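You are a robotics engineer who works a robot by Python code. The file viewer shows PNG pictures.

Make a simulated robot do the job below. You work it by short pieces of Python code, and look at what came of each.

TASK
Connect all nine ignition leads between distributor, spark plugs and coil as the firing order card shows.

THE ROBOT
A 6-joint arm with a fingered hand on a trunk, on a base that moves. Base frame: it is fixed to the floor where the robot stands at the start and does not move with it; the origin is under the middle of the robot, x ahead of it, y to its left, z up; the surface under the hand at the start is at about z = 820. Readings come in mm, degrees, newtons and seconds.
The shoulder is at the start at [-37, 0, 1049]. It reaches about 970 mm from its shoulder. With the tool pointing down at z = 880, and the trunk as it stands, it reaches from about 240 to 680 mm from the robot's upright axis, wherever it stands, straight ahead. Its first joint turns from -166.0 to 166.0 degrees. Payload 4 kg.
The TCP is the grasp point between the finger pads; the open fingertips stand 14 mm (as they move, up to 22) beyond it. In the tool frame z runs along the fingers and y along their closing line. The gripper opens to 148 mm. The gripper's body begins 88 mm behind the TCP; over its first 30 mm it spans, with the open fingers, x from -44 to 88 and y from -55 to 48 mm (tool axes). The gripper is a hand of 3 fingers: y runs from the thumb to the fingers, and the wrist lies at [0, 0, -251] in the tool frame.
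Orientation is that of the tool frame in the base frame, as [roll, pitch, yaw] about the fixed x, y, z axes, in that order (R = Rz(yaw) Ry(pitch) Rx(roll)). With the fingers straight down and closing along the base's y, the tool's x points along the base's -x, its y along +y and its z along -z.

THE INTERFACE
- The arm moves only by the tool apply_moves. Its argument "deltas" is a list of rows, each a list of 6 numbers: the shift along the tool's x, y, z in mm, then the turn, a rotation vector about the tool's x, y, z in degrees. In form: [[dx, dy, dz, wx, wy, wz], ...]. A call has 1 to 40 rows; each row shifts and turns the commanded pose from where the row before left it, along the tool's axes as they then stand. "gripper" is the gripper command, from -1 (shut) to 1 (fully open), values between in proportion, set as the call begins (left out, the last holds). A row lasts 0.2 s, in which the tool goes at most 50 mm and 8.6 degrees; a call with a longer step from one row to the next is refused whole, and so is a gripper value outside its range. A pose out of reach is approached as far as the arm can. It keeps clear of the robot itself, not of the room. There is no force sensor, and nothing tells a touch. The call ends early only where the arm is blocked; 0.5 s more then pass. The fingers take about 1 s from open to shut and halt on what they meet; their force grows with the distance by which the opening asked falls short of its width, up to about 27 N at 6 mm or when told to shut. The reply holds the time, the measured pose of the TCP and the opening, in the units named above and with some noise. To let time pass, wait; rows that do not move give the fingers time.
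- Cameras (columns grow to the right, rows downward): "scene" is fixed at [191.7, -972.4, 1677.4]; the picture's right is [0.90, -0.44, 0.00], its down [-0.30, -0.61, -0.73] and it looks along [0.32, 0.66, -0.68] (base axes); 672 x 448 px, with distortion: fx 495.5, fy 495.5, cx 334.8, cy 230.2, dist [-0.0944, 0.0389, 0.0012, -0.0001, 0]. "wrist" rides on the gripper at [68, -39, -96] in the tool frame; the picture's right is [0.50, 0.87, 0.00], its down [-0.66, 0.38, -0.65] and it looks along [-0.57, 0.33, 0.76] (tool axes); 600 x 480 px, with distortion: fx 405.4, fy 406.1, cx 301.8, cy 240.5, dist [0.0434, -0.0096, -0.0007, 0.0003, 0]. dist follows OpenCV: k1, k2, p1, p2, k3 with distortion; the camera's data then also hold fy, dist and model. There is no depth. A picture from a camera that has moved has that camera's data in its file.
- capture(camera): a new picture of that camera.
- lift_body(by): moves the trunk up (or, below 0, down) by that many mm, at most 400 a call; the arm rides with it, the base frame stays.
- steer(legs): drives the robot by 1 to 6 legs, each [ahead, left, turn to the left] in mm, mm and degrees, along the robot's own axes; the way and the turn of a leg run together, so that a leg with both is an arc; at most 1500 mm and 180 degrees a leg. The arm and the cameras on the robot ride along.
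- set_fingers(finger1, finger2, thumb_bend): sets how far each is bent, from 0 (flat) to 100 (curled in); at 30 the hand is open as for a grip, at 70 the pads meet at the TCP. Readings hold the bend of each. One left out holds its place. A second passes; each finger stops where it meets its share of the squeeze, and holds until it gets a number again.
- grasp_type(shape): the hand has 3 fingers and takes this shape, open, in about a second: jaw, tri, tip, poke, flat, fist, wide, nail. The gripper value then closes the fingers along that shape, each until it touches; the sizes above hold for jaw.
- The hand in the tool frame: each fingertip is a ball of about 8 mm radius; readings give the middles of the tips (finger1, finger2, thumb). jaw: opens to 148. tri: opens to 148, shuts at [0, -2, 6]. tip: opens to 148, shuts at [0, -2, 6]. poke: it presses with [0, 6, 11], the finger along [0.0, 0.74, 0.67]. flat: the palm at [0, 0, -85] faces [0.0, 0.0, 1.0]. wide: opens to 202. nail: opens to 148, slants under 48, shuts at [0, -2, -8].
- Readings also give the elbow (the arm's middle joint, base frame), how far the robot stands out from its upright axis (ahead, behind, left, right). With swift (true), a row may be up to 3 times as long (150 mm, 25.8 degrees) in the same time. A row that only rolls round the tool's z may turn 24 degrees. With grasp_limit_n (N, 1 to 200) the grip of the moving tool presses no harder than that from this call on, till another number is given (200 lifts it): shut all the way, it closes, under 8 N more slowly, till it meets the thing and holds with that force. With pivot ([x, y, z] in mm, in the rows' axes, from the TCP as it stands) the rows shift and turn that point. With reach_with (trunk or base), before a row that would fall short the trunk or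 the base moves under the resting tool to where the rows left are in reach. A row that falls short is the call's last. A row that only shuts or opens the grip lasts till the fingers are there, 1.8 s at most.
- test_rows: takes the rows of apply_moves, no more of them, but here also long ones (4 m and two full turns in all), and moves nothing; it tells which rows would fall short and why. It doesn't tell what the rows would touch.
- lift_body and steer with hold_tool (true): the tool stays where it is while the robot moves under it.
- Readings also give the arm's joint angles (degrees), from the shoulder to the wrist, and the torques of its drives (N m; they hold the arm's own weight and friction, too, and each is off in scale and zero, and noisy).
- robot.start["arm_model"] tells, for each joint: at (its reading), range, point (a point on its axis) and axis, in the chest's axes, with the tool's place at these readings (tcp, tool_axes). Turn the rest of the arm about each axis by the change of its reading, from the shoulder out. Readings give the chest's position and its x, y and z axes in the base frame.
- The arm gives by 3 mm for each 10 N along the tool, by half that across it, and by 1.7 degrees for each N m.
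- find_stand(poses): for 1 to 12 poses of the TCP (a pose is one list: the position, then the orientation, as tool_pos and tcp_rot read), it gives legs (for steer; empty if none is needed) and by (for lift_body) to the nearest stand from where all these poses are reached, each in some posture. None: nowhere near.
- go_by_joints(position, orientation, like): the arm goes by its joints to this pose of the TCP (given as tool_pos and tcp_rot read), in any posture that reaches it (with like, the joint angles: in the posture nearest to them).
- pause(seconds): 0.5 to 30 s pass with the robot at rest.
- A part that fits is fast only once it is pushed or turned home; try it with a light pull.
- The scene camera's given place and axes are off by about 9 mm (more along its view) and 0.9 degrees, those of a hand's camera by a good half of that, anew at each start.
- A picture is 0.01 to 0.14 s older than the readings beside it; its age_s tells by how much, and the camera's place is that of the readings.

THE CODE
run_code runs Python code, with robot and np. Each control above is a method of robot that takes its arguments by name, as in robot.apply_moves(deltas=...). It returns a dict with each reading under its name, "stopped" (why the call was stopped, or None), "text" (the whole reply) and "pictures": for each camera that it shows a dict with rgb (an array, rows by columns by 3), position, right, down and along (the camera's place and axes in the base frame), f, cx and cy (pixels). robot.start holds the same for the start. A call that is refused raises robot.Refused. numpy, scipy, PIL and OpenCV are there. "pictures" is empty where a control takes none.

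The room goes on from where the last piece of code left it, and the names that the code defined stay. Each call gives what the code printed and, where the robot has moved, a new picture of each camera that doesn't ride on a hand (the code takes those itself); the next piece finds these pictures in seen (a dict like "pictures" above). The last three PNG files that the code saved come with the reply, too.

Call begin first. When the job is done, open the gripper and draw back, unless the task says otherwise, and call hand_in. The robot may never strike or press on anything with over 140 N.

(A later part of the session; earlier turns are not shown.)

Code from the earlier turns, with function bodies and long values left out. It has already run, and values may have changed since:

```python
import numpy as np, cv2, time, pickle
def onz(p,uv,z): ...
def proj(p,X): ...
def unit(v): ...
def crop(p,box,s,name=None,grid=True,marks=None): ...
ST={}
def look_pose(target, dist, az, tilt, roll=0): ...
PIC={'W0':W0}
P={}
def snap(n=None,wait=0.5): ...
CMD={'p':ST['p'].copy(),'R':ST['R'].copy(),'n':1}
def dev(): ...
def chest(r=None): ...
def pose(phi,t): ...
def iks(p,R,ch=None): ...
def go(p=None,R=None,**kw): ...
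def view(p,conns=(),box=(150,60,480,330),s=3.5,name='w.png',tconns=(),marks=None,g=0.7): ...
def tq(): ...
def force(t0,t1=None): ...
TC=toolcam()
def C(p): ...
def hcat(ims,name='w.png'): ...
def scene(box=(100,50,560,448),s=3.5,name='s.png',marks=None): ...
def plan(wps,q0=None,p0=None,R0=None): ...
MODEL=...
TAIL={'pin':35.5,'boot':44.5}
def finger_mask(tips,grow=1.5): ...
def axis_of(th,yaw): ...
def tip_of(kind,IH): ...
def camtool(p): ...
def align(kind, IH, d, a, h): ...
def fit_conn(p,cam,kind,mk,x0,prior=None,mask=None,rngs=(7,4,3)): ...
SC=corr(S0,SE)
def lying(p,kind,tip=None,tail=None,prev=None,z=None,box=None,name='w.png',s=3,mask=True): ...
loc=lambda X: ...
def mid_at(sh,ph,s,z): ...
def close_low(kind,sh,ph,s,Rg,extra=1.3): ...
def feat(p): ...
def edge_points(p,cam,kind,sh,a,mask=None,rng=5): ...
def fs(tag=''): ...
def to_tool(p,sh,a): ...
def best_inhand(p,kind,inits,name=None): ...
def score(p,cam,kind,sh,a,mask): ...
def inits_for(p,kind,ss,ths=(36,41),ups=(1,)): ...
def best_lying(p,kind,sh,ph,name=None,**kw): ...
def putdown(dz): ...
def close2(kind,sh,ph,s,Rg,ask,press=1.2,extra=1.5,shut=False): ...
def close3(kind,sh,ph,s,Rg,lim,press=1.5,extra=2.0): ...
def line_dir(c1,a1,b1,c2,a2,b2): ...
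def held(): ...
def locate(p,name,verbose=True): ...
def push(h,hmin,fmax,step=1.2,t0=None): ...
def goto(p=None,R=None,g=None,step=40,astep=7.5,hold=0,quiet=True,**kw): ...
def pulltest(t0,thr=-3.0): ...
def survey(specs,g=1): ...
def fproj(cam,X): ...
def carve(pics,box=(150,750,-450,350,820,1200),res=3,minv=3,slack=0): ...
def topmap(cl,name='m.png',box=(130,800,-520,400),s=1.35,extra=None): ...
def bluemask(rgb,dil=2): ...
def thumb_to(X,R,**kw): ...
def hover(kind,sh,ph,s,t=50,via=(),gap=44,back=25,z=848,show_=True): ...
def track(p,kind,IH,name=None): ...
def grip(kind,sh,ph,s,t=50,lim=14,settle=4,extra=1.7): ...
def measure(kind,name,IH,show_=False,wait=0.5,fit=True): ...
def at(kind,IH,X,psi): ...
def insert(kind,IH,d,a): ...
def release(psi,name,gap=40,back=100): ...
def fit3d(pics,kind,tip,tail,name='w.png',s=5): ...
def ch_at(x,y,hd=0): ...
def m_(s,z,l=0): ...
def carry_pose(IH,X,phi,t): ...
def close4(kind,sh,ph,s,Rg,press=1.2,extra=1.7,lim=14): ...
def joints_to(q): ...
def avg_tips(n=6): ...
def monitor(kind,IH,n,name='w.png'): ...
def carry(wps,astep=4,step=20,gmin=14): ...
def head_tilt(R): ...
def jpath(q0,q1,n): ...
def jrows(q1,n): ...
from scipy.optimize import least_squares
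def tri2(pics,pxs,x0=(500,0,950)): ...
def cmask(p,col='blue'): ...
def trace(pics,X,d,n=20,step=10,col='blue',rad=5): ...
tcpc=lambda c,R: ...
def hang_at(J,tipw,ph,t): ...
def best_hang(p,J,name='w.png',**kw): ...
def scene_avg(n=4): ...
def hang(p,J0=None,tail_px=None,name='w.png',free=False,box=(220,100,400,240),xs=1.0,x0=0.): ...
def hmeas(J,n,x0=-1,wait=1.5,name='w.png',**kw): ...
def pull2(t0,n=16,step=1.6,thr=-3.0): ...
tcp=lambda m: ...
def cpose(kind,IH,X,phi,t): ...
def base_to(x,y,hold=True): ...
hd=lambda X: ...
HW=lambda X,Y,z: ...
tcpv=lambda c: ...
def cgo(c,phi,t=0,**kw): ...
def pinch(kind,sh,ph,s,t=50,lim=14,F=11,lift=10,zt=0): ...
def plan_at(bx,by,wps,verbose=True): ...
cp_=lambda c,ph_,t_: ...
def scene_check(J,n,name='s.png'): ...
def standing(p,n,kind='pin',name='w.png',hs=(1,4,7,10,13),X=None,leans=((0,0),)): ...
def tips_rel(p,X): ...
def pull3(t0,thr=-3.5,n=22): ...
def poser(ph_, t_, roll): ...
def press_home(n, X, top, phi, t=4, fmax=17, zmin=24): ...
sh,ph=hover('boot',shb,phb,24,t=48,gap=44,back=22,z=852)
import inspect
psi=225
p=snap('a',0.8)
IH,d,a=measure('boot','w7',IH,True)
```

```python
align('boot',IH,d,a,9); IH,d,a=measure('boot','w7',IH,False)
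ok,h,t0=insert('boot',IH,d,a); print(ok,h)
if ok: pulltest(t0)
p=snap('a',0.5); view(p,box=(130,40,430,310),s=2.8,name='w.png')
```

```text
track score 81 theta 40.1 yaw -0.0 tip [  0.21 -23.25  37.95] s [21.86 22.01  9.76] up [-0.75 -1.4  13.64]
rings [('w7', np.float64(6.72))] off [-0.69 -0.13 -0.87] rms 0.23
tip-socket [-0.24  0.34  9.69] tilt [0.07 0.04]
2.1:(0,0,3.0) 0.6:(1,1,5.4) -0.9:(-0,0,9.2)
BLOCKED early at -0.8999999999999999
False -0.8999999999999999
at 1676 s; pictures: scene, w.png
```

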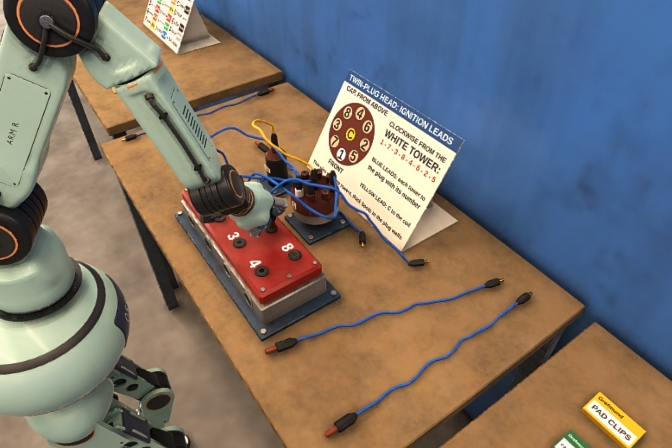

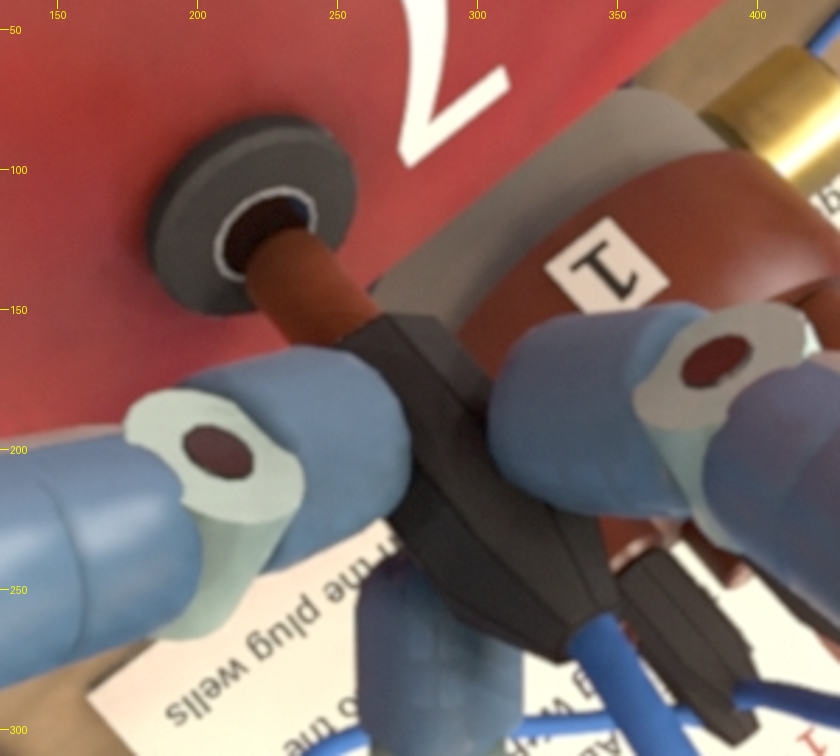

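```python
print(dev(), ST['r']['joint angles'], force(t0)); fs()
IH2,d2,a2=measure('boot','w7',IH,True)
ps=scene_avg(); crop(ps,(190,130,350,260),7,'s.png')
view(PIC['last'],name='w2.png',box=(0,0,600,480),s=1.7)
```

```text
(array([0.32, 0.27, 4.99]), array([ 0.07, -0.52,  0.2 ])) [15.4, 23.2, 0.0, 134.0, 96.2, 35.7, -150.5] [-1.16  0.71  8.65]
 21.2 [66.0, 67.0, 66.0] [[14.4, 8.0, 3.9], [-14.1, 8.5, 3.5], [0.1, -11.9, 2.9]]
track score 78 theta 41.9 yaw -0.1 tip [  0.03 -22.76  37.08] s [22.26 22.85  9.71] up [-0.77 -0.88 14.72]
no rings
tip-socket [-0.34 -1.31  2.16] tilt [-0.92 -1.11]
at 1676 s; pictures: scene, w.png, s.png, w2.png
```

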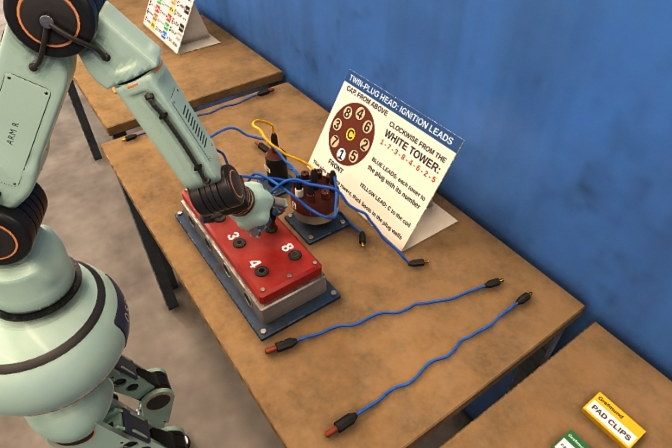

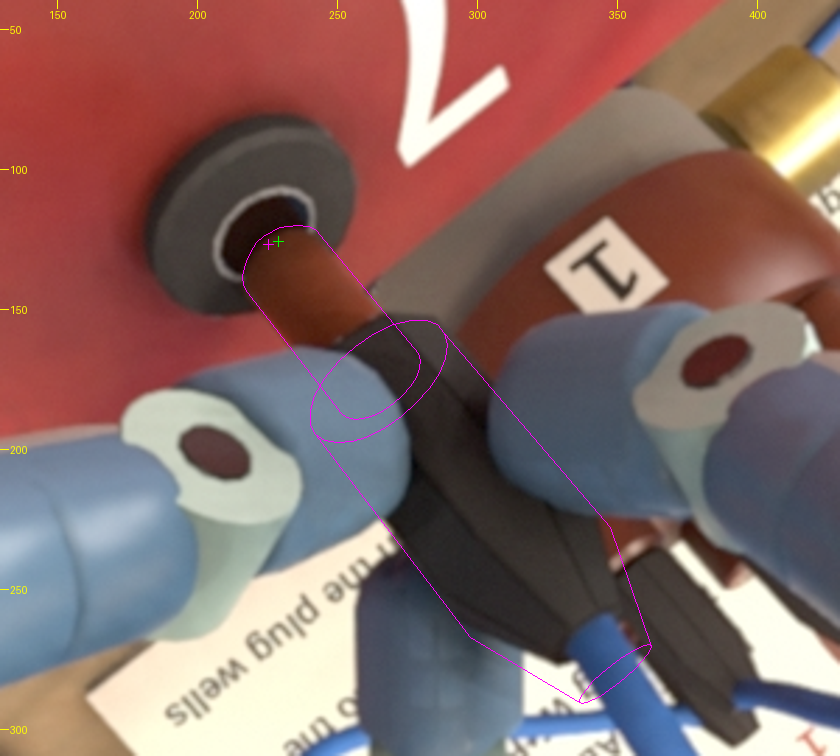

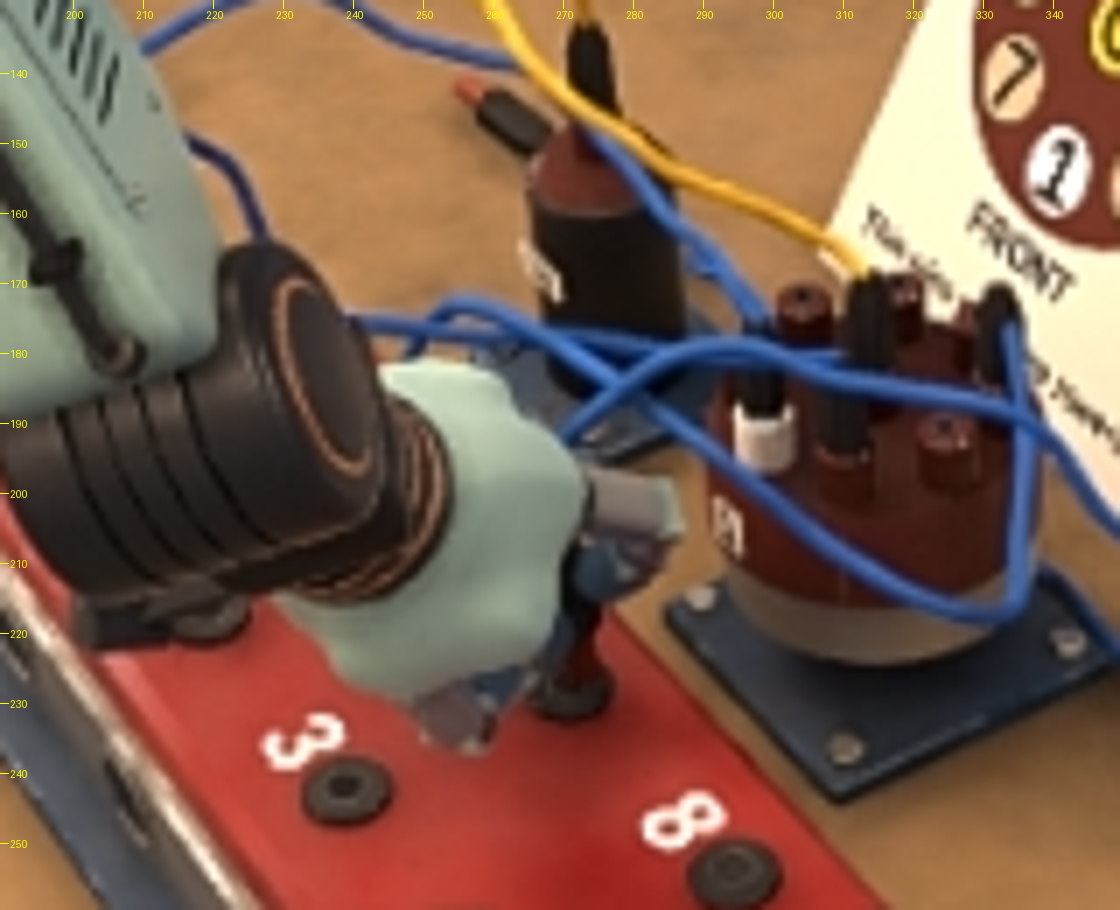

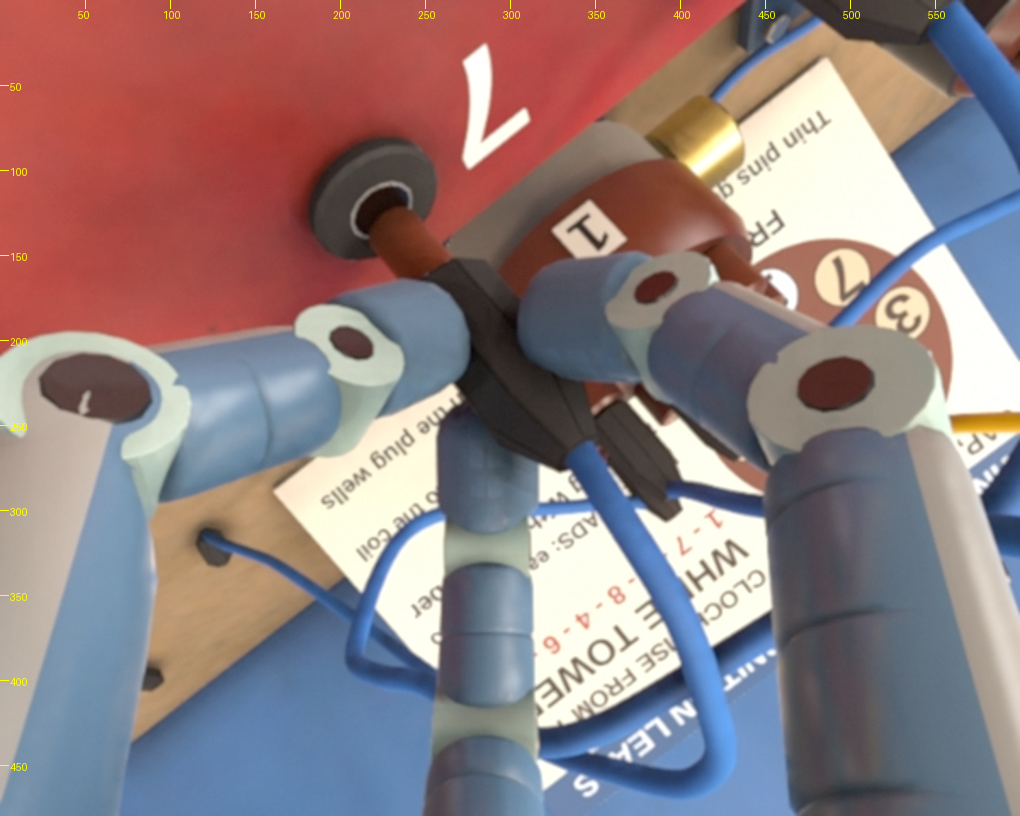

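```python
p=PIC['last']; cam,t_,R_=camtool(p)
tipw=t_+R_@tip_of('boot',IH2); q=proj(cam,tipw); print(q)
A=onz(cam,q,927); B=onz(cam,(224.6,123),927); print(A,B,B-A, cam['position'])
print('tip in tool', R_.T@(A-t_), tip_of('boot',IH2))
crop(p,(170,70,390,310),4.2,'w.png')
```

```text
[228.69 131.02]
[ 413.68 -193.47  927.  ] [ 409.04 -193.64  927.  ] [-4.65 -0.17  0.  ] [ 295.68 -212.71 1022.68]
tip in tool [ -1.76 -22.46  40.54] [  0.03 -22.76  37.08]
at 1676 s; pictures: w.png
```

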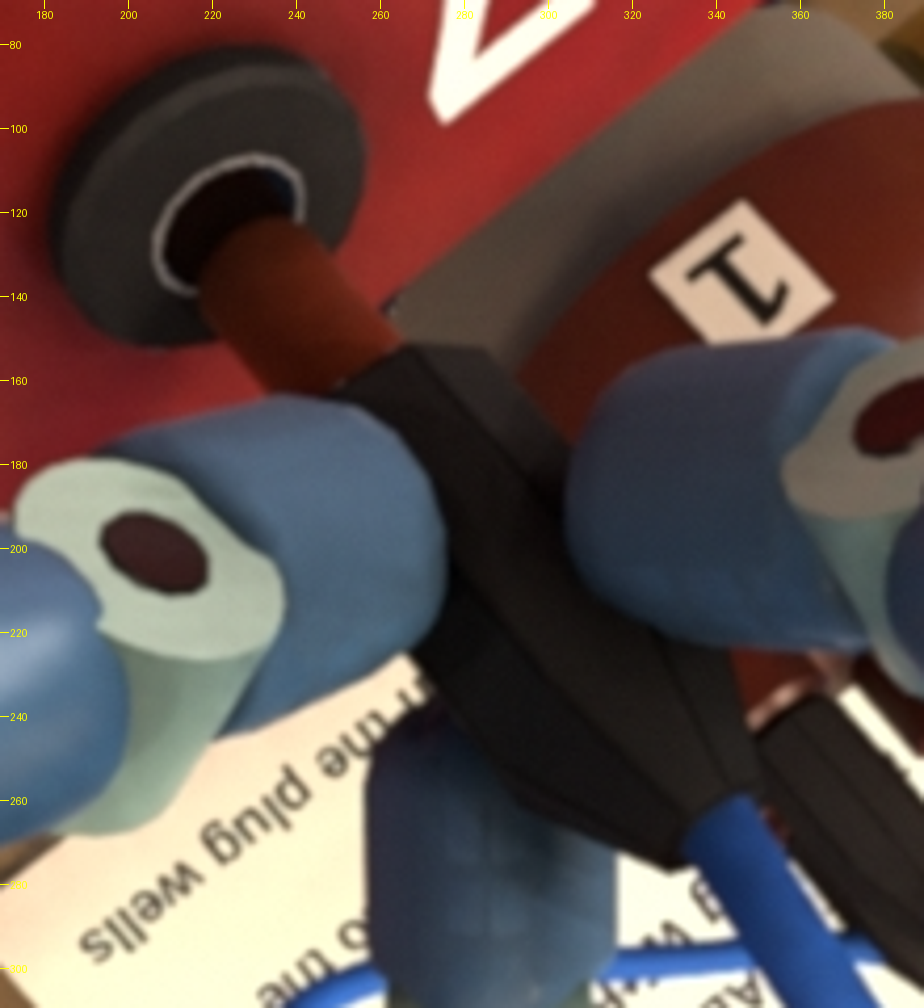

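```python
print(MODEL['boot'],TAIL)
goto(CMD['p']+[0,0,12],step=3)
p=snap('last',0.6); cam,t_,R_=camtool(p)
def inhand2(p,kind,IH,xs=0.8,ys=6,name=None):
    tips=p['tips'];xm=(tips[0,0]+tips[1,0])/2*.6+tips[2,0]*.2;gc=(tips[0]+tips[1])/2
    th0=np.degrees(np.arctan2(-IH[1][1],IH[1][2]));piv=IH[0]+IH[1]*((gc-IH[0])@IH[1]);s0=(IH[0]-piv)@IH[1]
    mk=lambda x:(x[:3],axis_of(x[3],x[4]))
    def prior(x):
        sh,a=mk(x);c=sh+a*((gc-sh)@a); return np.array([(c[0]-xm)/xs*3,x[4]/ys*3])
    res=[];mask=finger_mask(tips)
    for dth in (0,-4,-8):
      for yw in (-5,0,5):
       for ds in (0,3):
        a=axis_of(th0+dth,yw)
        x,E,r=fit_conn(p,TC,kind,mk,np.r_[piv+a*(s0+ds),th0+dth,yw],prior,mask,rngs=(4,3,2));res.append((score(p,TC,kind,*mk(x),mask),x))
    res.sort(key=lambda r:-r[0])
    for sc,x in res[:6]: print('score %.0f th %.1f yaw %.1f'%(sc,x[3],x[4]),tip_of(kind,mk(x)))
    sh,a=mk(res[0][1])
    if name: view(p,tconns=[(kind,sh,a)],box=(170,70,390,310),s=4,name=name,g=0.6)
    return sh,a
IH3=inhand2(p,'boot',IH,name='w.png')
```

```text
[(-23, 4.5), (-21.5, 5.8), (0, 5.8), (0, 9.7), (31.5, 9.7), (44.5, 4.8)] {'pin': 35.3, 'boot': 44.5}
score 87 th 40.5 yaw -0.8 [ -0.12 -23.25  38.27]
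score 87 th 40.3 yaw -0.9 [ -0.19 -23.2   38.42]
score 86 th 40.5 yaw -0.8 [ -0.1  -23.23  38.2 ]
score 86 th 40.2 yaw -0.9 [ -0.22 -23.2   38.54]
score 85 th 40.0 yaw -0.9 [ -0.25 -23.14  38.58]
score 85 th 40.1 yaw -1.1 [ -0.37 -23.27  38.88]
at 1678 s; pictures: scene, w.png
```

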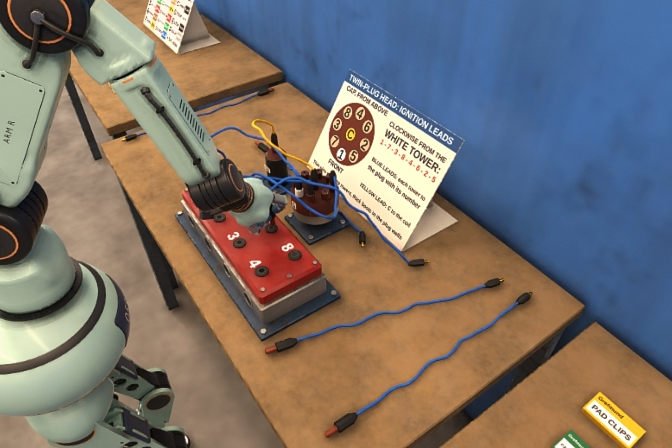

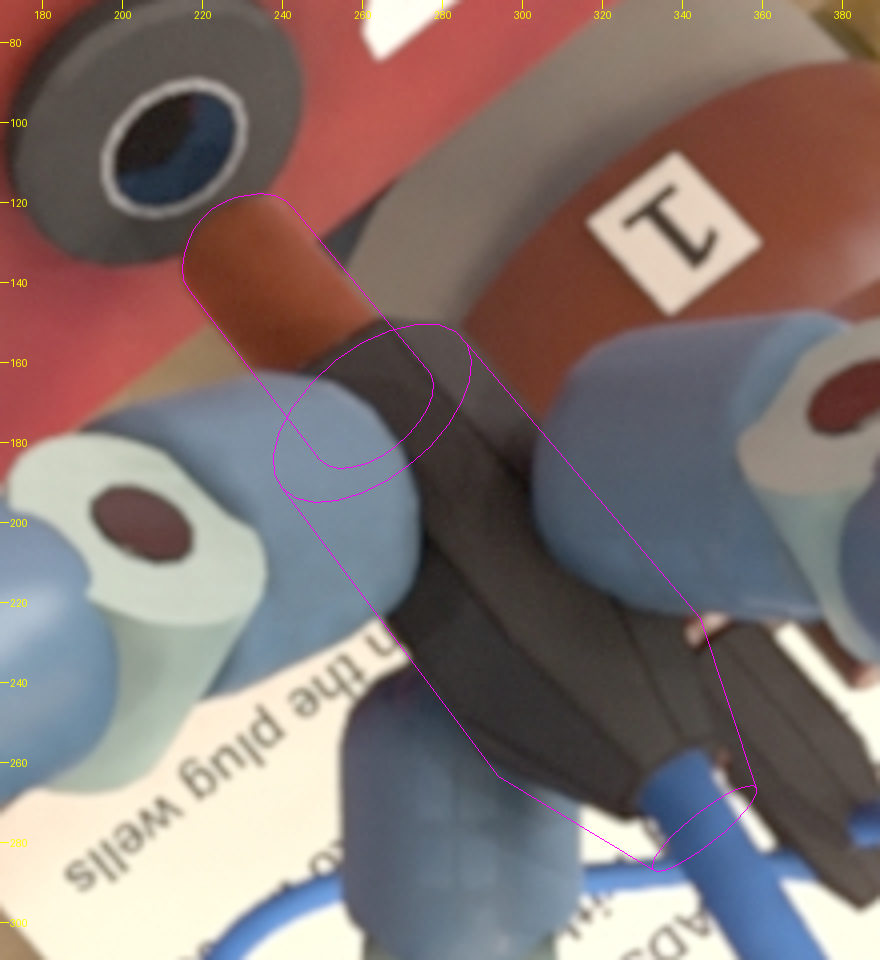

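```python
def from_ends(p,kind,tip_px,tail_px,xs=0.5):
    tips=p['tips'];xm=(tips[0,0]+tips[1,0])/2*.6+tips[2,0]*.2;gc=(tips[0]+tips[1])/2
    def f(x):
        sh,a=x[:3],axis_of(x[3],x[4]); c=sh+a*((gc-sh)@a)
        return np.r_[proj(TC,tip_of(kind,(sh,a)))-tip_px,proj(TC,sh-a*TAIL[kind])-tail_px,(c[0]-xm)/xs]
    r=least_squares(f,np.r_[IH[0],40,0]); x=r.x; sh,a=x[:3],axis_of(x[3],x[4]); m=np.cross([1,0,0],a)
    print('th %.1f yaw %.1f'%tuple(x[3:]),'tip',tip_of(kind,(sh,a)),'s',-(tips-sh)@a,'up',(tips-sh)@m,'res',r.fun.round(1)); return sh,a
q=proj(TC,tip_of('boot',IH3)); print(q)
IH4=from_ends(p,'boot',q+[0.3,0.3],np.array([337,265.5]))
view(p,tconns=[('boot',)+IH4],box=(170,70,390,310),s=4,name='w.png',g=0.6)
```

```text
[227.65 129.15]
th 36.3 yaw -3.8 tip [ -2.81 -22.69  43.39] s [27.59 26.75 16.13] up [-0.62 -1.51 15.24] res [0. 0. 0. 0. 0.]
at 1678 s; pictures: w.png
```

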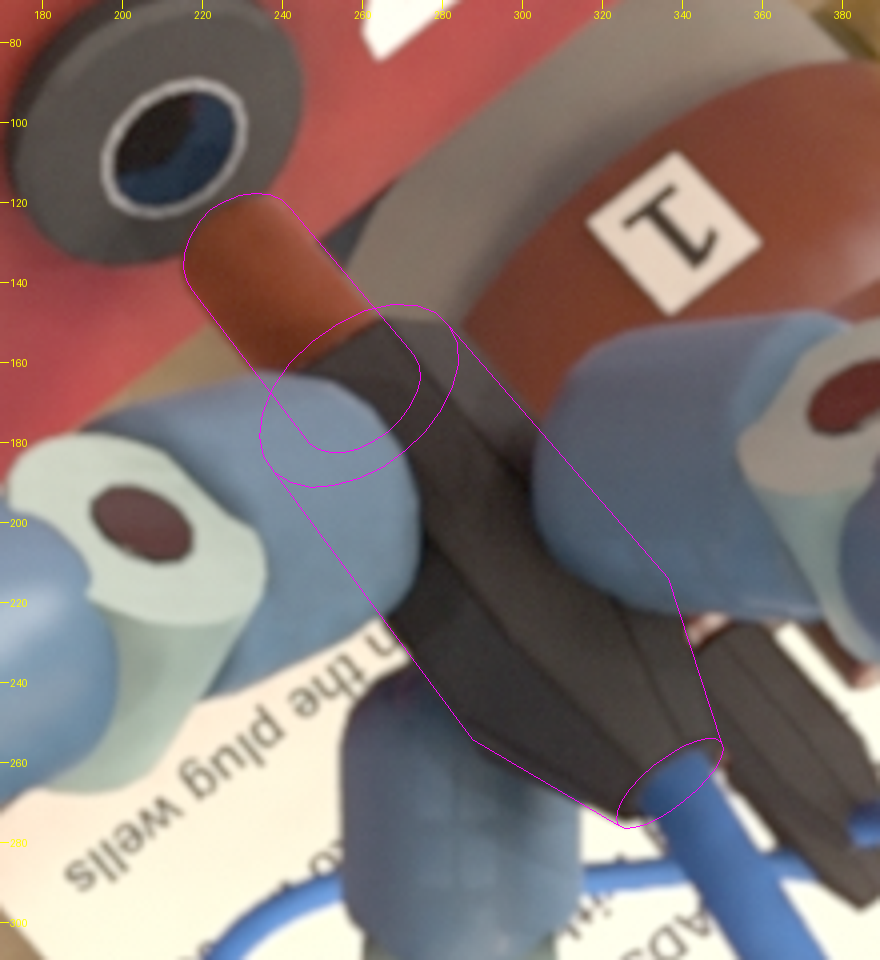

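```python
IH=(0.8*IH4[0]+0.2*IH3[0],unit(0.8*IH4[1]+0.2*IH3[1]))
IH,d,a=measure('boot','w7',IH,False,fit=False)
align('boot',IH,d,a,9); IH,d,a=measure('boot','w7',IH,True,fit=False)
ok,h,t0=insert('boot',IH,d,a); print(ok,h)
if ok: pulltest(t0)
p=snap('a',0.5); view(p,box=(130,40,430,310),s=2.8,name='w2.png')
```

```text
rings [('w7', np.float64(6.75))] off [-0.34 -1.89 -0.53] rms 0.25
tip-socket [ 3.74 -0.18  8.46] tilt [ 4.36 -0.15]
rings [('w7', np.float64(6.73))] off [-0.45 -1.17 -0.73] rms 0.24
tip-socket [0.09 0.88 9.07] tilt [-0.11  0.19]
2.1:(-0,-0,0.4) 0.6:(0,-0,-0.3) -0.9:(-0,0,-0.2) -2.4:(0,0,-0.3) -3.9:(0,-0,0.7) -5.4:(0,-0,0.3) -6.9:(0,-1,2.2) -8.4:(1,0,1.2)
-9.9:(0,0,3.8) -11.4:(-0,-0,3.3) -12.9:(-1,-1,3.5) -14.4:(-0,-1,3.1) -15.9:(0,-0,3.7) -17.4:(1,1,6.0) -18.9:(1,0,7.5) -20.4:(1,1,8.4) -21.9:(-0,-1,9.2) -23.4:(-0,0,8.0) -24.9:(-1,1,9.2) -26.4:(0,-0,8.4) -27.9:(1,2,8.9) -29.4:(1,1,12.0) -30.9:(-0,1,16.7) -32.4:(2,3,20.3)
 23.8 [66.0, 67.0, 66.0] [[15.3, 8.2, 4.2], [-14.2, 7.3, 3.0], [0.0, -9.5, 0.4]]
True -32.4
pull 18.6 14.9 12.0 10.1 9.6 6.2 2.1 -2.1 -4.8
dev [-0.87 -0.45  8.23] [ 0.39 -0.53  0.37]
press 19.0
at 1702 s; pictures: scene, w.png, w2.png
```

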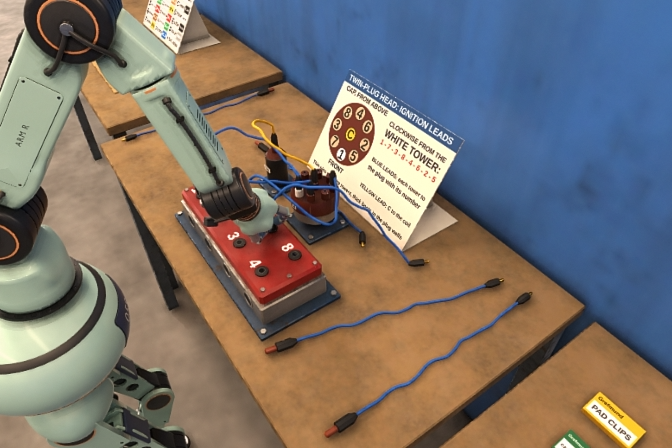

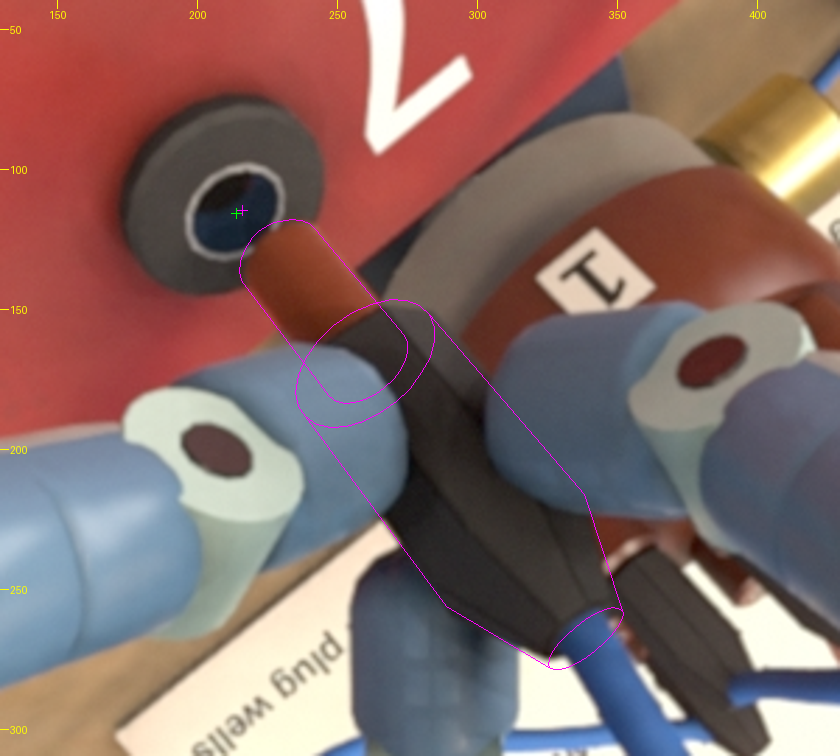

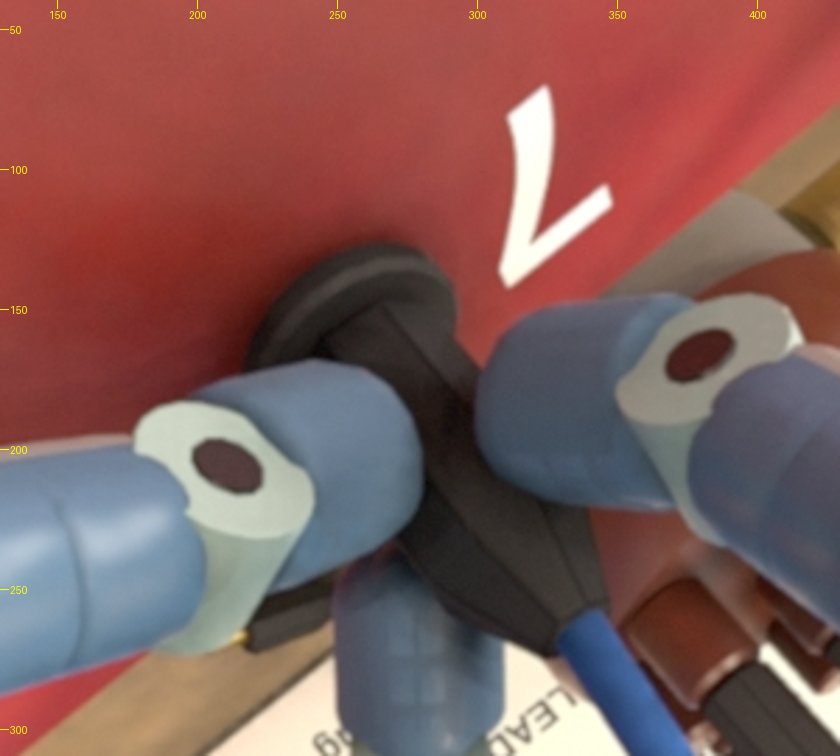

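```python
I1=release(psi,'w7',gap=40,back=50)
p=snap('a',0.6); I2=view(p,box=(0,0,600,480),s=1.4,name=None); hcat([I1,I2],'w.png'); scene((180,90,560,400),3,'s.png'); print(CMD['p'])
```

```text
[ 368.89 -241.08 1009.11]
at 1707 s; pictures: scene, w.png, s.png
```

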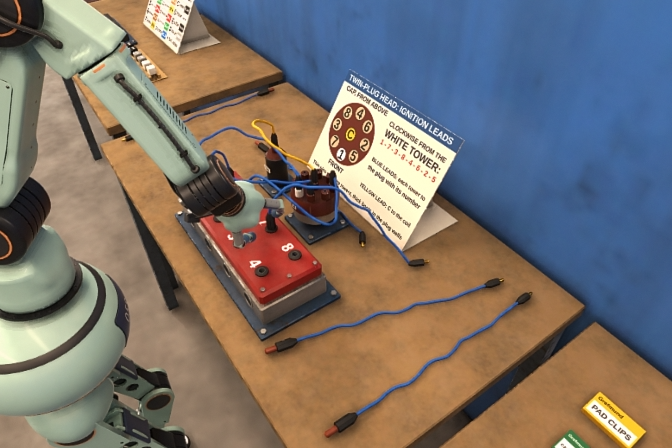

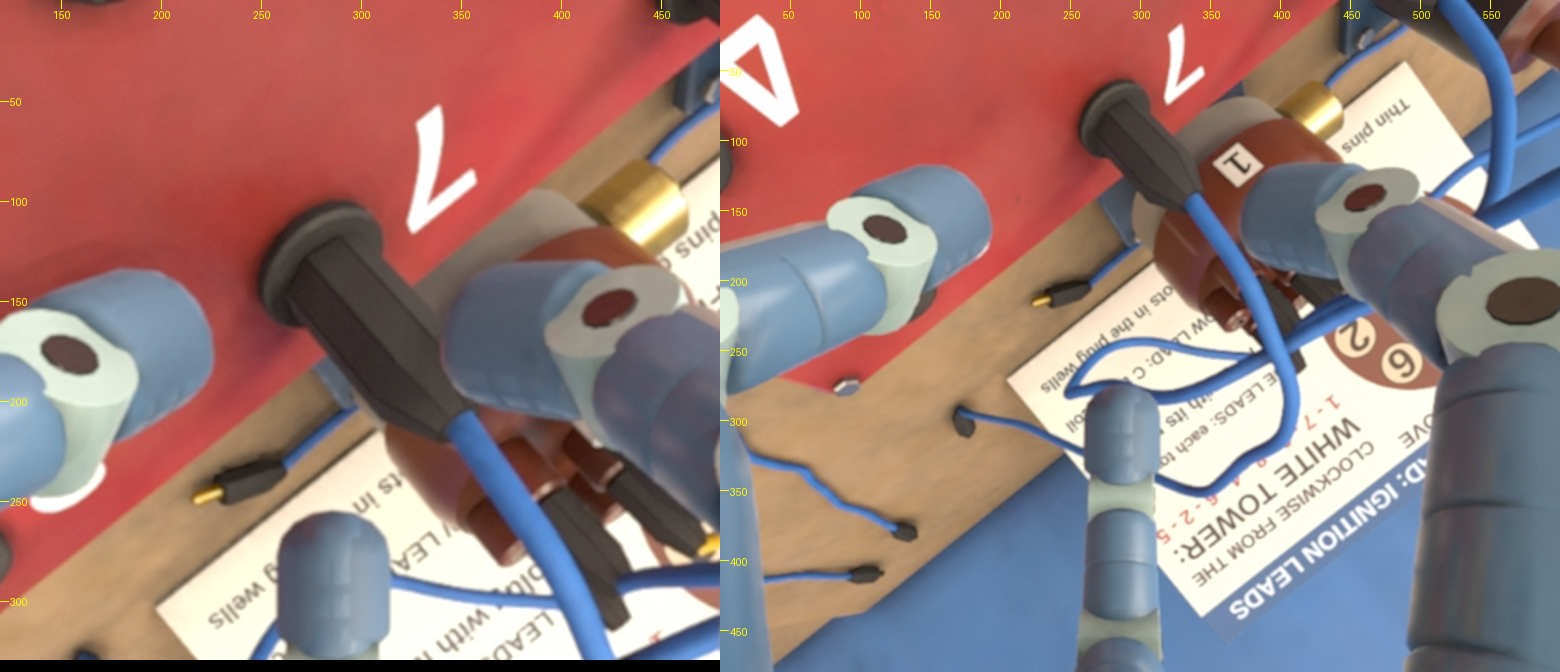

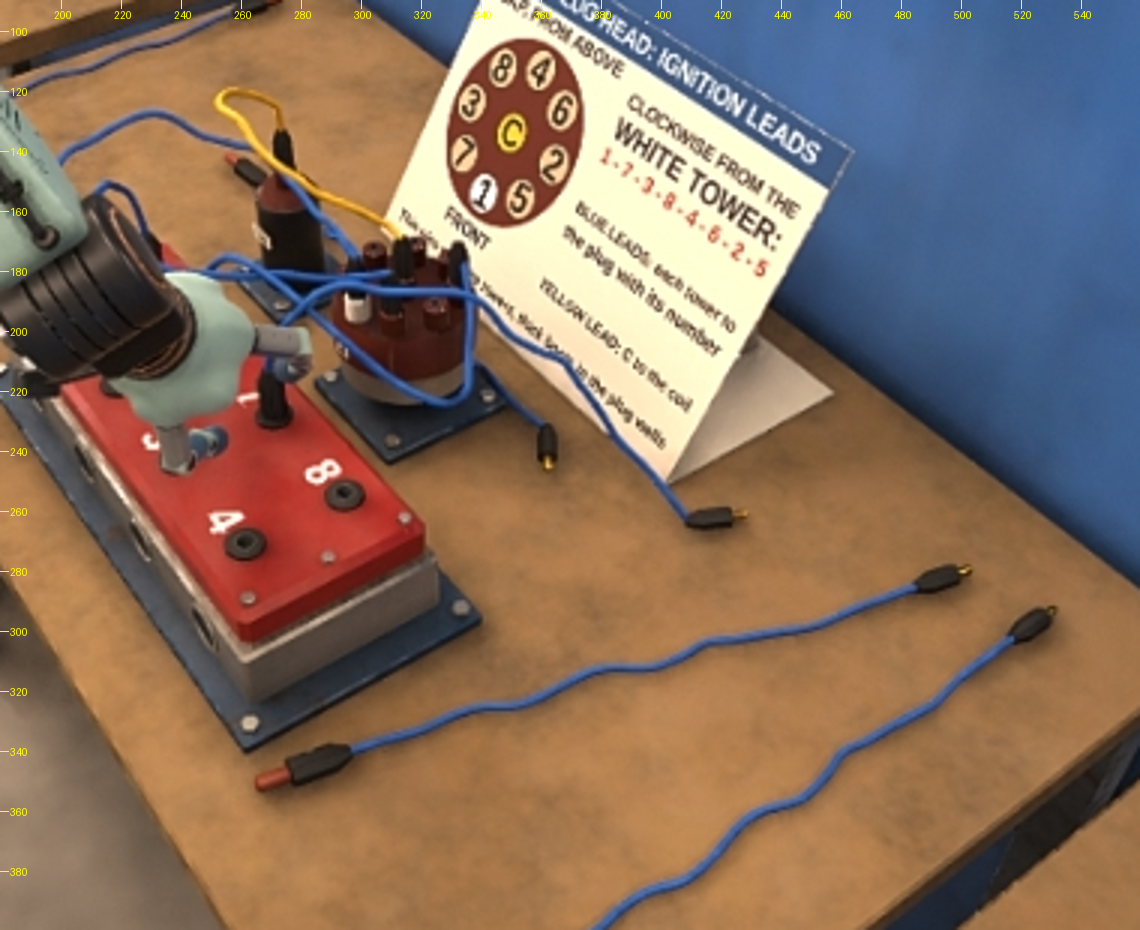

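```python
print(onz(SC,(408,262),829),onz(SC,(428,261),829))
goto(CMD['p']+[-5,-50,50],step=12)
tg=np.array([640,-330,860.])
for az,t_ in [(0,35),(40,35),(-40,35),(70,40),(-80,30)]:
    p_,R_=look_pose(tg,300,az,t_); q,e=iks(p_,R_,chest()); print(az,p_,e,q.round())
print(ST['r']['joint angles'])
```

```text
[ 688.86 -345.7   829.  ] [ 733.44 -363.87  829.  ]
0 [ 536.16 -330.16 1002.28] 0.006796999516078543 [ 10.  43.   0.  72.  -0.  66. -70.]
40 [ 560.55 -396.87 1002.28] 0.002594814390738022 [  14.   48.    0.   63.   -4.   68. -113.]
-40 [ 560.35 -263.37 1002.28] 0.14368959662692724 [  5.  45.   0.  69.   4.  67. -27.]
70 [ 600.53 -438.92  992.68] 0.008278824625404167 [  19.   56.    0.   48.    1.   72. -149.]
-80 [ 624.03 -240.36 1010.79] 0.0025243996503895552 [ 6. 55.  0. 47. 11. 76. 11.]
[31.5, 10.3, 0.0, 129.8, 59.2, 47.2, -121.6]
at 1709 s; pictures: scene
```

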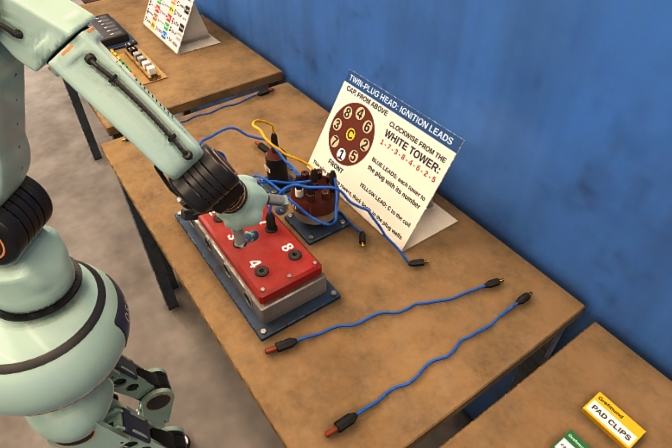

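```python
tg=np.array([630,-310,880.])
wp=[look_pose(tg,360,az,t_) for az,t_ in [(70,42),(20,38),(-40,30)]]
for w_ in wp: print(w_[0])
print(plan([(np.array([420,-380,1100.]),pose(0,-10))]+wp))
```

```text
[ 575.24 -460.93 1053.15]
[ 490.9  -360.8  1063.93]
[ 537.17 -232.32 1082.75]
path: margin -25 jump 4 min|q5| 49 end [  18.   24.    0.   89.   -2.   72. -197.]
path: margin -21 jump 5 min|q5| 72 end [  22.   50.    0.   51.    3.   75. -153.]
path: margin 25 jump 6 min|q5| 63 end [ 14.  31.   0.  84.  -1.  63. -94.]
path: margin 36 jump 6 min|q5| 65 end [  4.  39.   0.  66.   7.  79. -26.]
(np.False_, array([  3.98,  38.94,   0.  ,  66.33,   6.8 ,  79.15, -25.78]))
at 1709 s; pictures: none, as the robot has not moved
```

```python
w0=(np.array([430,-370,1100.]),pose(235,-10))
ok,q=plan([w0]+wp[1:2]+wp[:1]+wp[1:])
if ok:
    go(*w0,g=1,astep=6,step=20); go(*wp[1],astep=6,step=20); S=[]
    for w_ in wp: go(*w_,astep=6,step=25); S.append(snap('sv',0.6))
    hcat([view(s_,box=(0,0,600,480),s=1.25,name=None) for s_ in S[:2]],'w.png'); view(S[2],box=(0,0,600,480),s=1.25,name='w2.png')
```

```text
path: margin 23 jump 10 min|q5| 47 end [ 23.  18.   0. 100.  14.  57. -85.]
path: margin 50 jump 3 min|q5| 58 end [ 14.  31.   0.  84.  -1.  63. -94.]
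path: margin 19 jump 6 min|q5| 64 end [  22.   50.    0.   51.    3.   75. -153.]
path: margin 25 jump 6 min|q5| 63 end [ 14.  31.   0.  84.  -1.  63. -94.]
path: margin 36 jump 6 min|q5| 65 end [  4.  39.   0.  66.   7.  79. -26.]
at 1721 s; pictures: scene, w.png, w2.png
```

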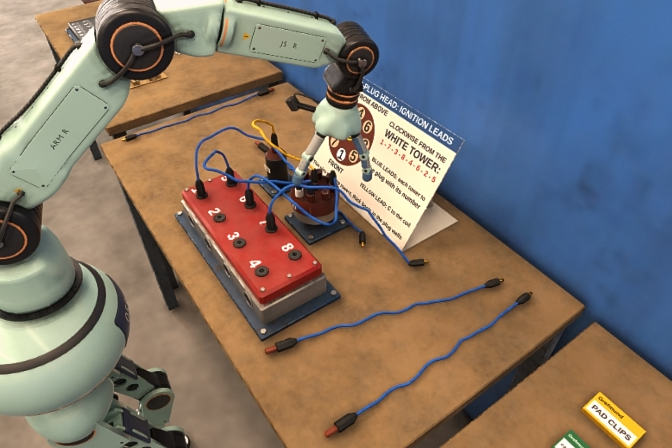

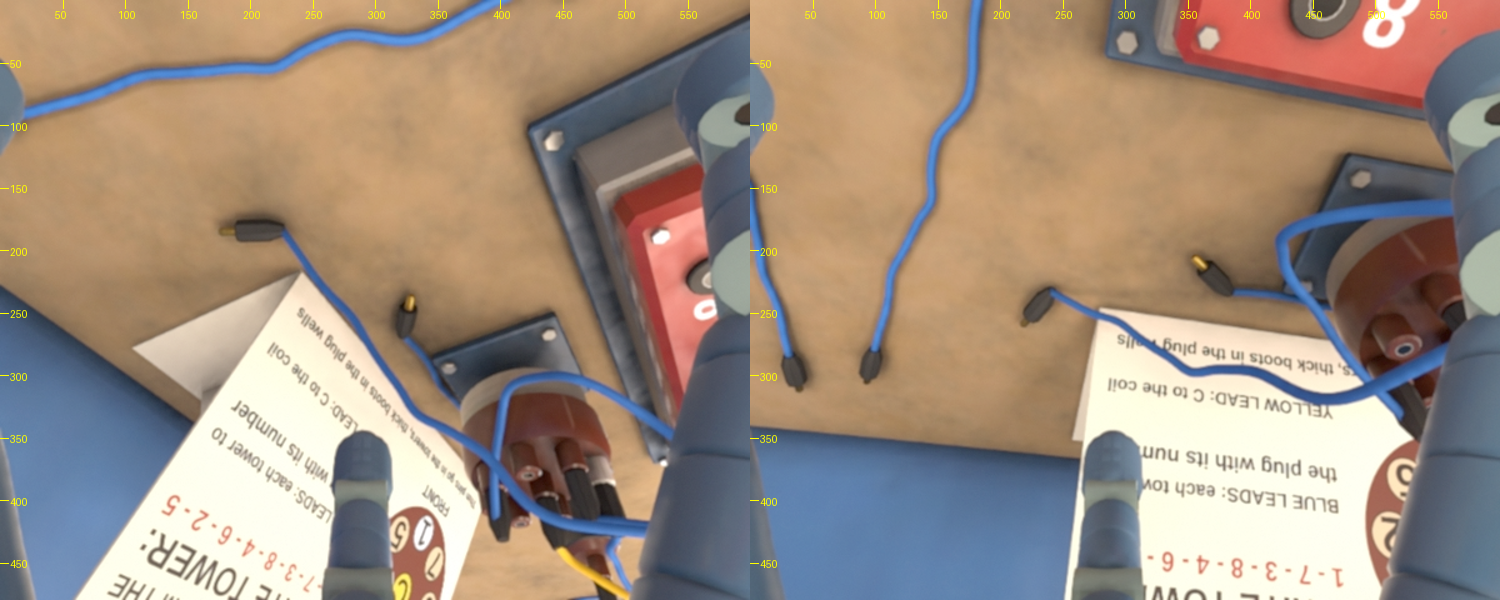

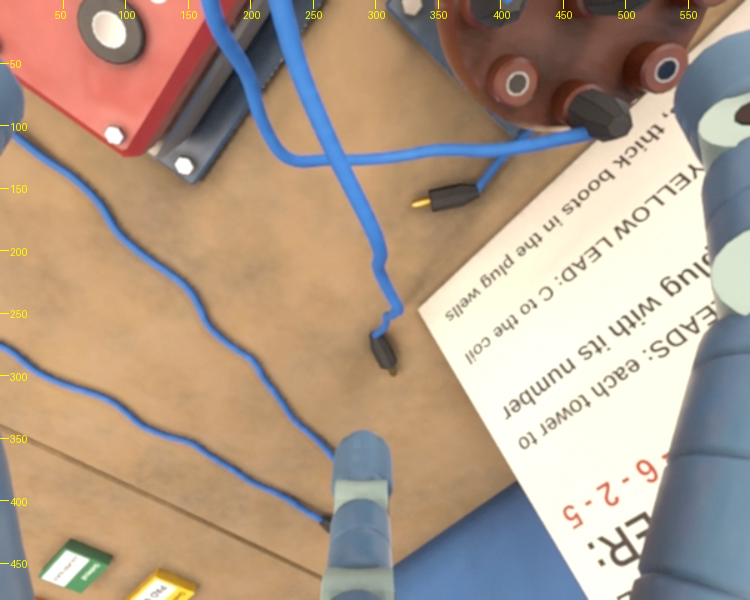

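```python
T7,e=tri2(S,[(227.5,186),(242.5,233.5),(301,267)]); print(T7,e)
tp,e=tri2(S,[(176,184),(218,260),(315,300)]); print(tp,e)
cb=trace(S,T7,[-0.5,0.6,0.6],n=32); print(cb.round(0)[::1])
print(tri2(S,[(241,218),(280,246),(334,248)]))
```

```text
[ 684.39 -347.62  830.84] 1.3
[ 729.97 -364.39  829.35] 0.7
[[ 684. -348.  831.]
 [ 680. -343.  839.]
 [ 676. -339.  847.]
 [ 672. -332.  854.]
 [ 668. -328.  862.]
 [ 663. -323.  870.]
 [ 658. -318.  877.]
 [ 653. -311.  883.]
 [ 648. -306.  889.]
 [ 643. -302.  898.]
 [ 639. -298.  906.]
 [ 635. -296.  915.]
 [ 631. -291.  923.]
 [ 627. -286.  931.]
 [ 623. -281.  939.]
 [ 618. -277.  947.]
 [ 615. -275.  956.]
 [ 609. -270.  963.]
 [ 600. -267.  969.]
 [ 592. -263.  973.]
 [ 585. -260.  980.]
 [ 577. -256.  986.]
 [ 571. -253.  993.]
 [ 567. -248. 1001.]
 [ 563. -244. 1009.]
 [ 556. -240. 1016.]
 [ 548. -236. 1022.]
 [ 538. -233. 1024.]
 [ 528. -230. 1026.]
 [ 518. -228. 1028.]
 [ 509. -224. 1027.]
 [ 499. -221. 1025.]]
(array([ 690.02, -305.92,  827.99]), np.float64(0.6))
at 1721 s; pictures: none, as the robot has not moved
```

```python
K0=np.array([690.0,-305.9,828.])
ns=[]
for s_,a_,b_ in zip(S,[(241,218),(280,246),(334,248)],[(62,480),(248,480),(470,480)]):
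    c=C(s_); ns.append(unit(np.cross(onz(c,a_,820)-c['position'],onz(c,b_,820)-c['position'])))
ed=np.linalg.svd(np.array(ns))[2][-1]; ed*=np.sign(ed[2]); print('edge',ed)
cb_=unit(np.array([-70,419,0.])); cn=unit(np.cross(cb_,ed)); print(cn)
def card_d(X):
    v=np.array(X)-K0; a=np.clip(v@cb_,0,430); b=np.clip(v@ed,0,290); return np.linalg.norm(v-a*cb_-b*ed)*(1 if (v@cn<0 or v@cb_<0) else -1)
def handpts(tr=18):
    out=[]
    for ang in (30,150,270):
        e=np.array([np.cos(np.radians(ang)),np.sin(np.radians(ang)),0]); K=[e*tr+[0,0,6],e*(tr+19)+[0,0,-12],e*(50+tr*.45)+[0,0,-45],e*38+[0,0,-88]]
        for a_,b_ in zip(K[:-1],K[1:]):
            for s_ in np.linspace(0,1,5): out.append((a_+(b_-a_)*s_,10))
    for z_ in (-100,-130,-170,-210,-250): out.append((np.array([0,0,z_]),48))
    out.append((np.array([68,-39,-100.]),22)); return out
u7=unit(cb[0]-cb[5]); c7=cb[0]-u7*23; print(u7,c7)
for hd_ in (-48,-35,-25,-15):
  for t_ in (0,5):
    p_,R_=cp_(c7,hd_,t_); q,e=iks(p_,R_,chest())
    print(hd_,t_,'card %.0f'%min(card_d(p_+R_@x)-r for x,r in handpts(20)),'u',R_.T@u7,'e %.1f'%e,q.round())
```

```text
edge [0.49 0.07 0.87]
[ 0.86  0.14 -0.5 ]
[ 0.41 -0.49 -0.76] [ 674.86 -336.25  848.42]
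-48 0 card 10 u [ 0.02 -0.64  0.76] e 14.3 [   9.   88.    0.    5.    1.   83. -141.]
-48 5 card 10 u [ 0.02 -0.58  0.82] e 0.1 [   8.   77.    0.   27.   -3.   67. -139.]
-35 0 card 14 u [ 0.17 -0.62  0.76] e 14.4 [   9.   81.    0.   19.    1.   75. -154.]
-35 5 card 14 u [ 0.17 -0.55  0.82] e 0.0 [   8.   76.    0.   30.   -2.   65. -153.]
-25 0 card 17 u [ 0.27 -0.58  0.76] e 13.8 [   9.   81.    0.   20.    1.   75. -164.]
-25 5 card 17 u [ 0.27 -0.52  0.81] e 0.0 [   9.   75.    0.   32.   -1.   64. -163.]
-15 0 card 20 u [ 0.37 -0.53  0.76] e 14.7 [   9.   88.    0.    6.    1.   82. -174.]
-15 5 card 20 u [ 0.37 -0.46  0.81] e 0.1 [   9.   75.    0.   32.    0.   63. -174.]
at 1721 s; pictures: none, as the robot has not moved
```

```python
tg=np.array([525,-100,975.])
wp=[look_pose(tg,290,az,t_) for az,t_ in [(-50,20),(10,30),(75,30)]]
for w_ in wp: print(w_[0])
ok,q=plan([(CMD['p']+[0,0,50],CMD['R'])]+wp)
if ok:
    goto(CMD['p']+[0,0,50]); S2=[]
    for w_ in wp: go(*w_,astep=6,step=25); S2.append(snap('sv',0.6))
    hcat([view(s_,box=(130,70,470,400),s=2.2,name=None,marks=[tuple(proj(C(s_),P['t7']))]) for s_ in S2[:2]],'w.png'); view(S2[2],box=(130,70,470,400),s=2.2,name='w2.png',marks=[tuple(proj(C(S2[2]),P['t7']))])
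print(robot.start['arm_model'])
```

```text
[ 486.27  -54.09 1129.91]
[ 440.29 -115.1  1117.13]
[ 502.89 -183.16 1117.13]
path: margin 29 jump 4 min|q5| 83 end [  4.  37.   0.  61.   7.  86. -25.]
path: margin 29 jump 3 min|q5| 83 end [-10.  33.   0.  70.  17.  83.  -4.]
path: margin 31 jump 5 min|q5| 76 end [-12.  25.   0.  85.  -0.  76. -57.]
path: margin 38 jump 6 min|q5| 73 end [  -9.   28.    0.   79.  -11.   73. -123.]
{'at': [-24.69, -10.02, 0.0, 103.34, -4.39, 77.33, -64.68], 'range': [[-164.0, 164.0], [-84.0, 118.0], [0.0, 0.0], [2.0, 147.0], [-164.0, 164.0], [-115.0, 115.0], [-172.0, 172.0]], 'point': [[30.0, 0.0, -167.5], [30.0, 0.0, 0.0], [12.3, -8.2, 110.6], [4.8, -11.6, 375.3], [107.2, 35.5, 406.9], [320.3, 133.5, 393.3], [332.8, 133.5, 324.4]], 'axis': [[0.0, 0.0, -1.0], [-0.4178, 0.9085, 0.0], [0.0, 0.0, 0.0], [-0.4178, 0.9085, 0.0], [0.907, 0.4171, -0.0579], [-0.4206, 0.904, -0.0765], [0.1791, 0.0001, -0.9838]], 'slides': [False, False, False, False, False, False, False], 'tcp': [365.2, 133.5, 146.6], 'tool_axes': [[-0.9838, 0.0001, -0.1791], [0.0001, 1.0, 0.0001], [0.1791, 0.0001, -0.9838]]}
at 1731 s; pictures: scene, w.png, w2.png
```

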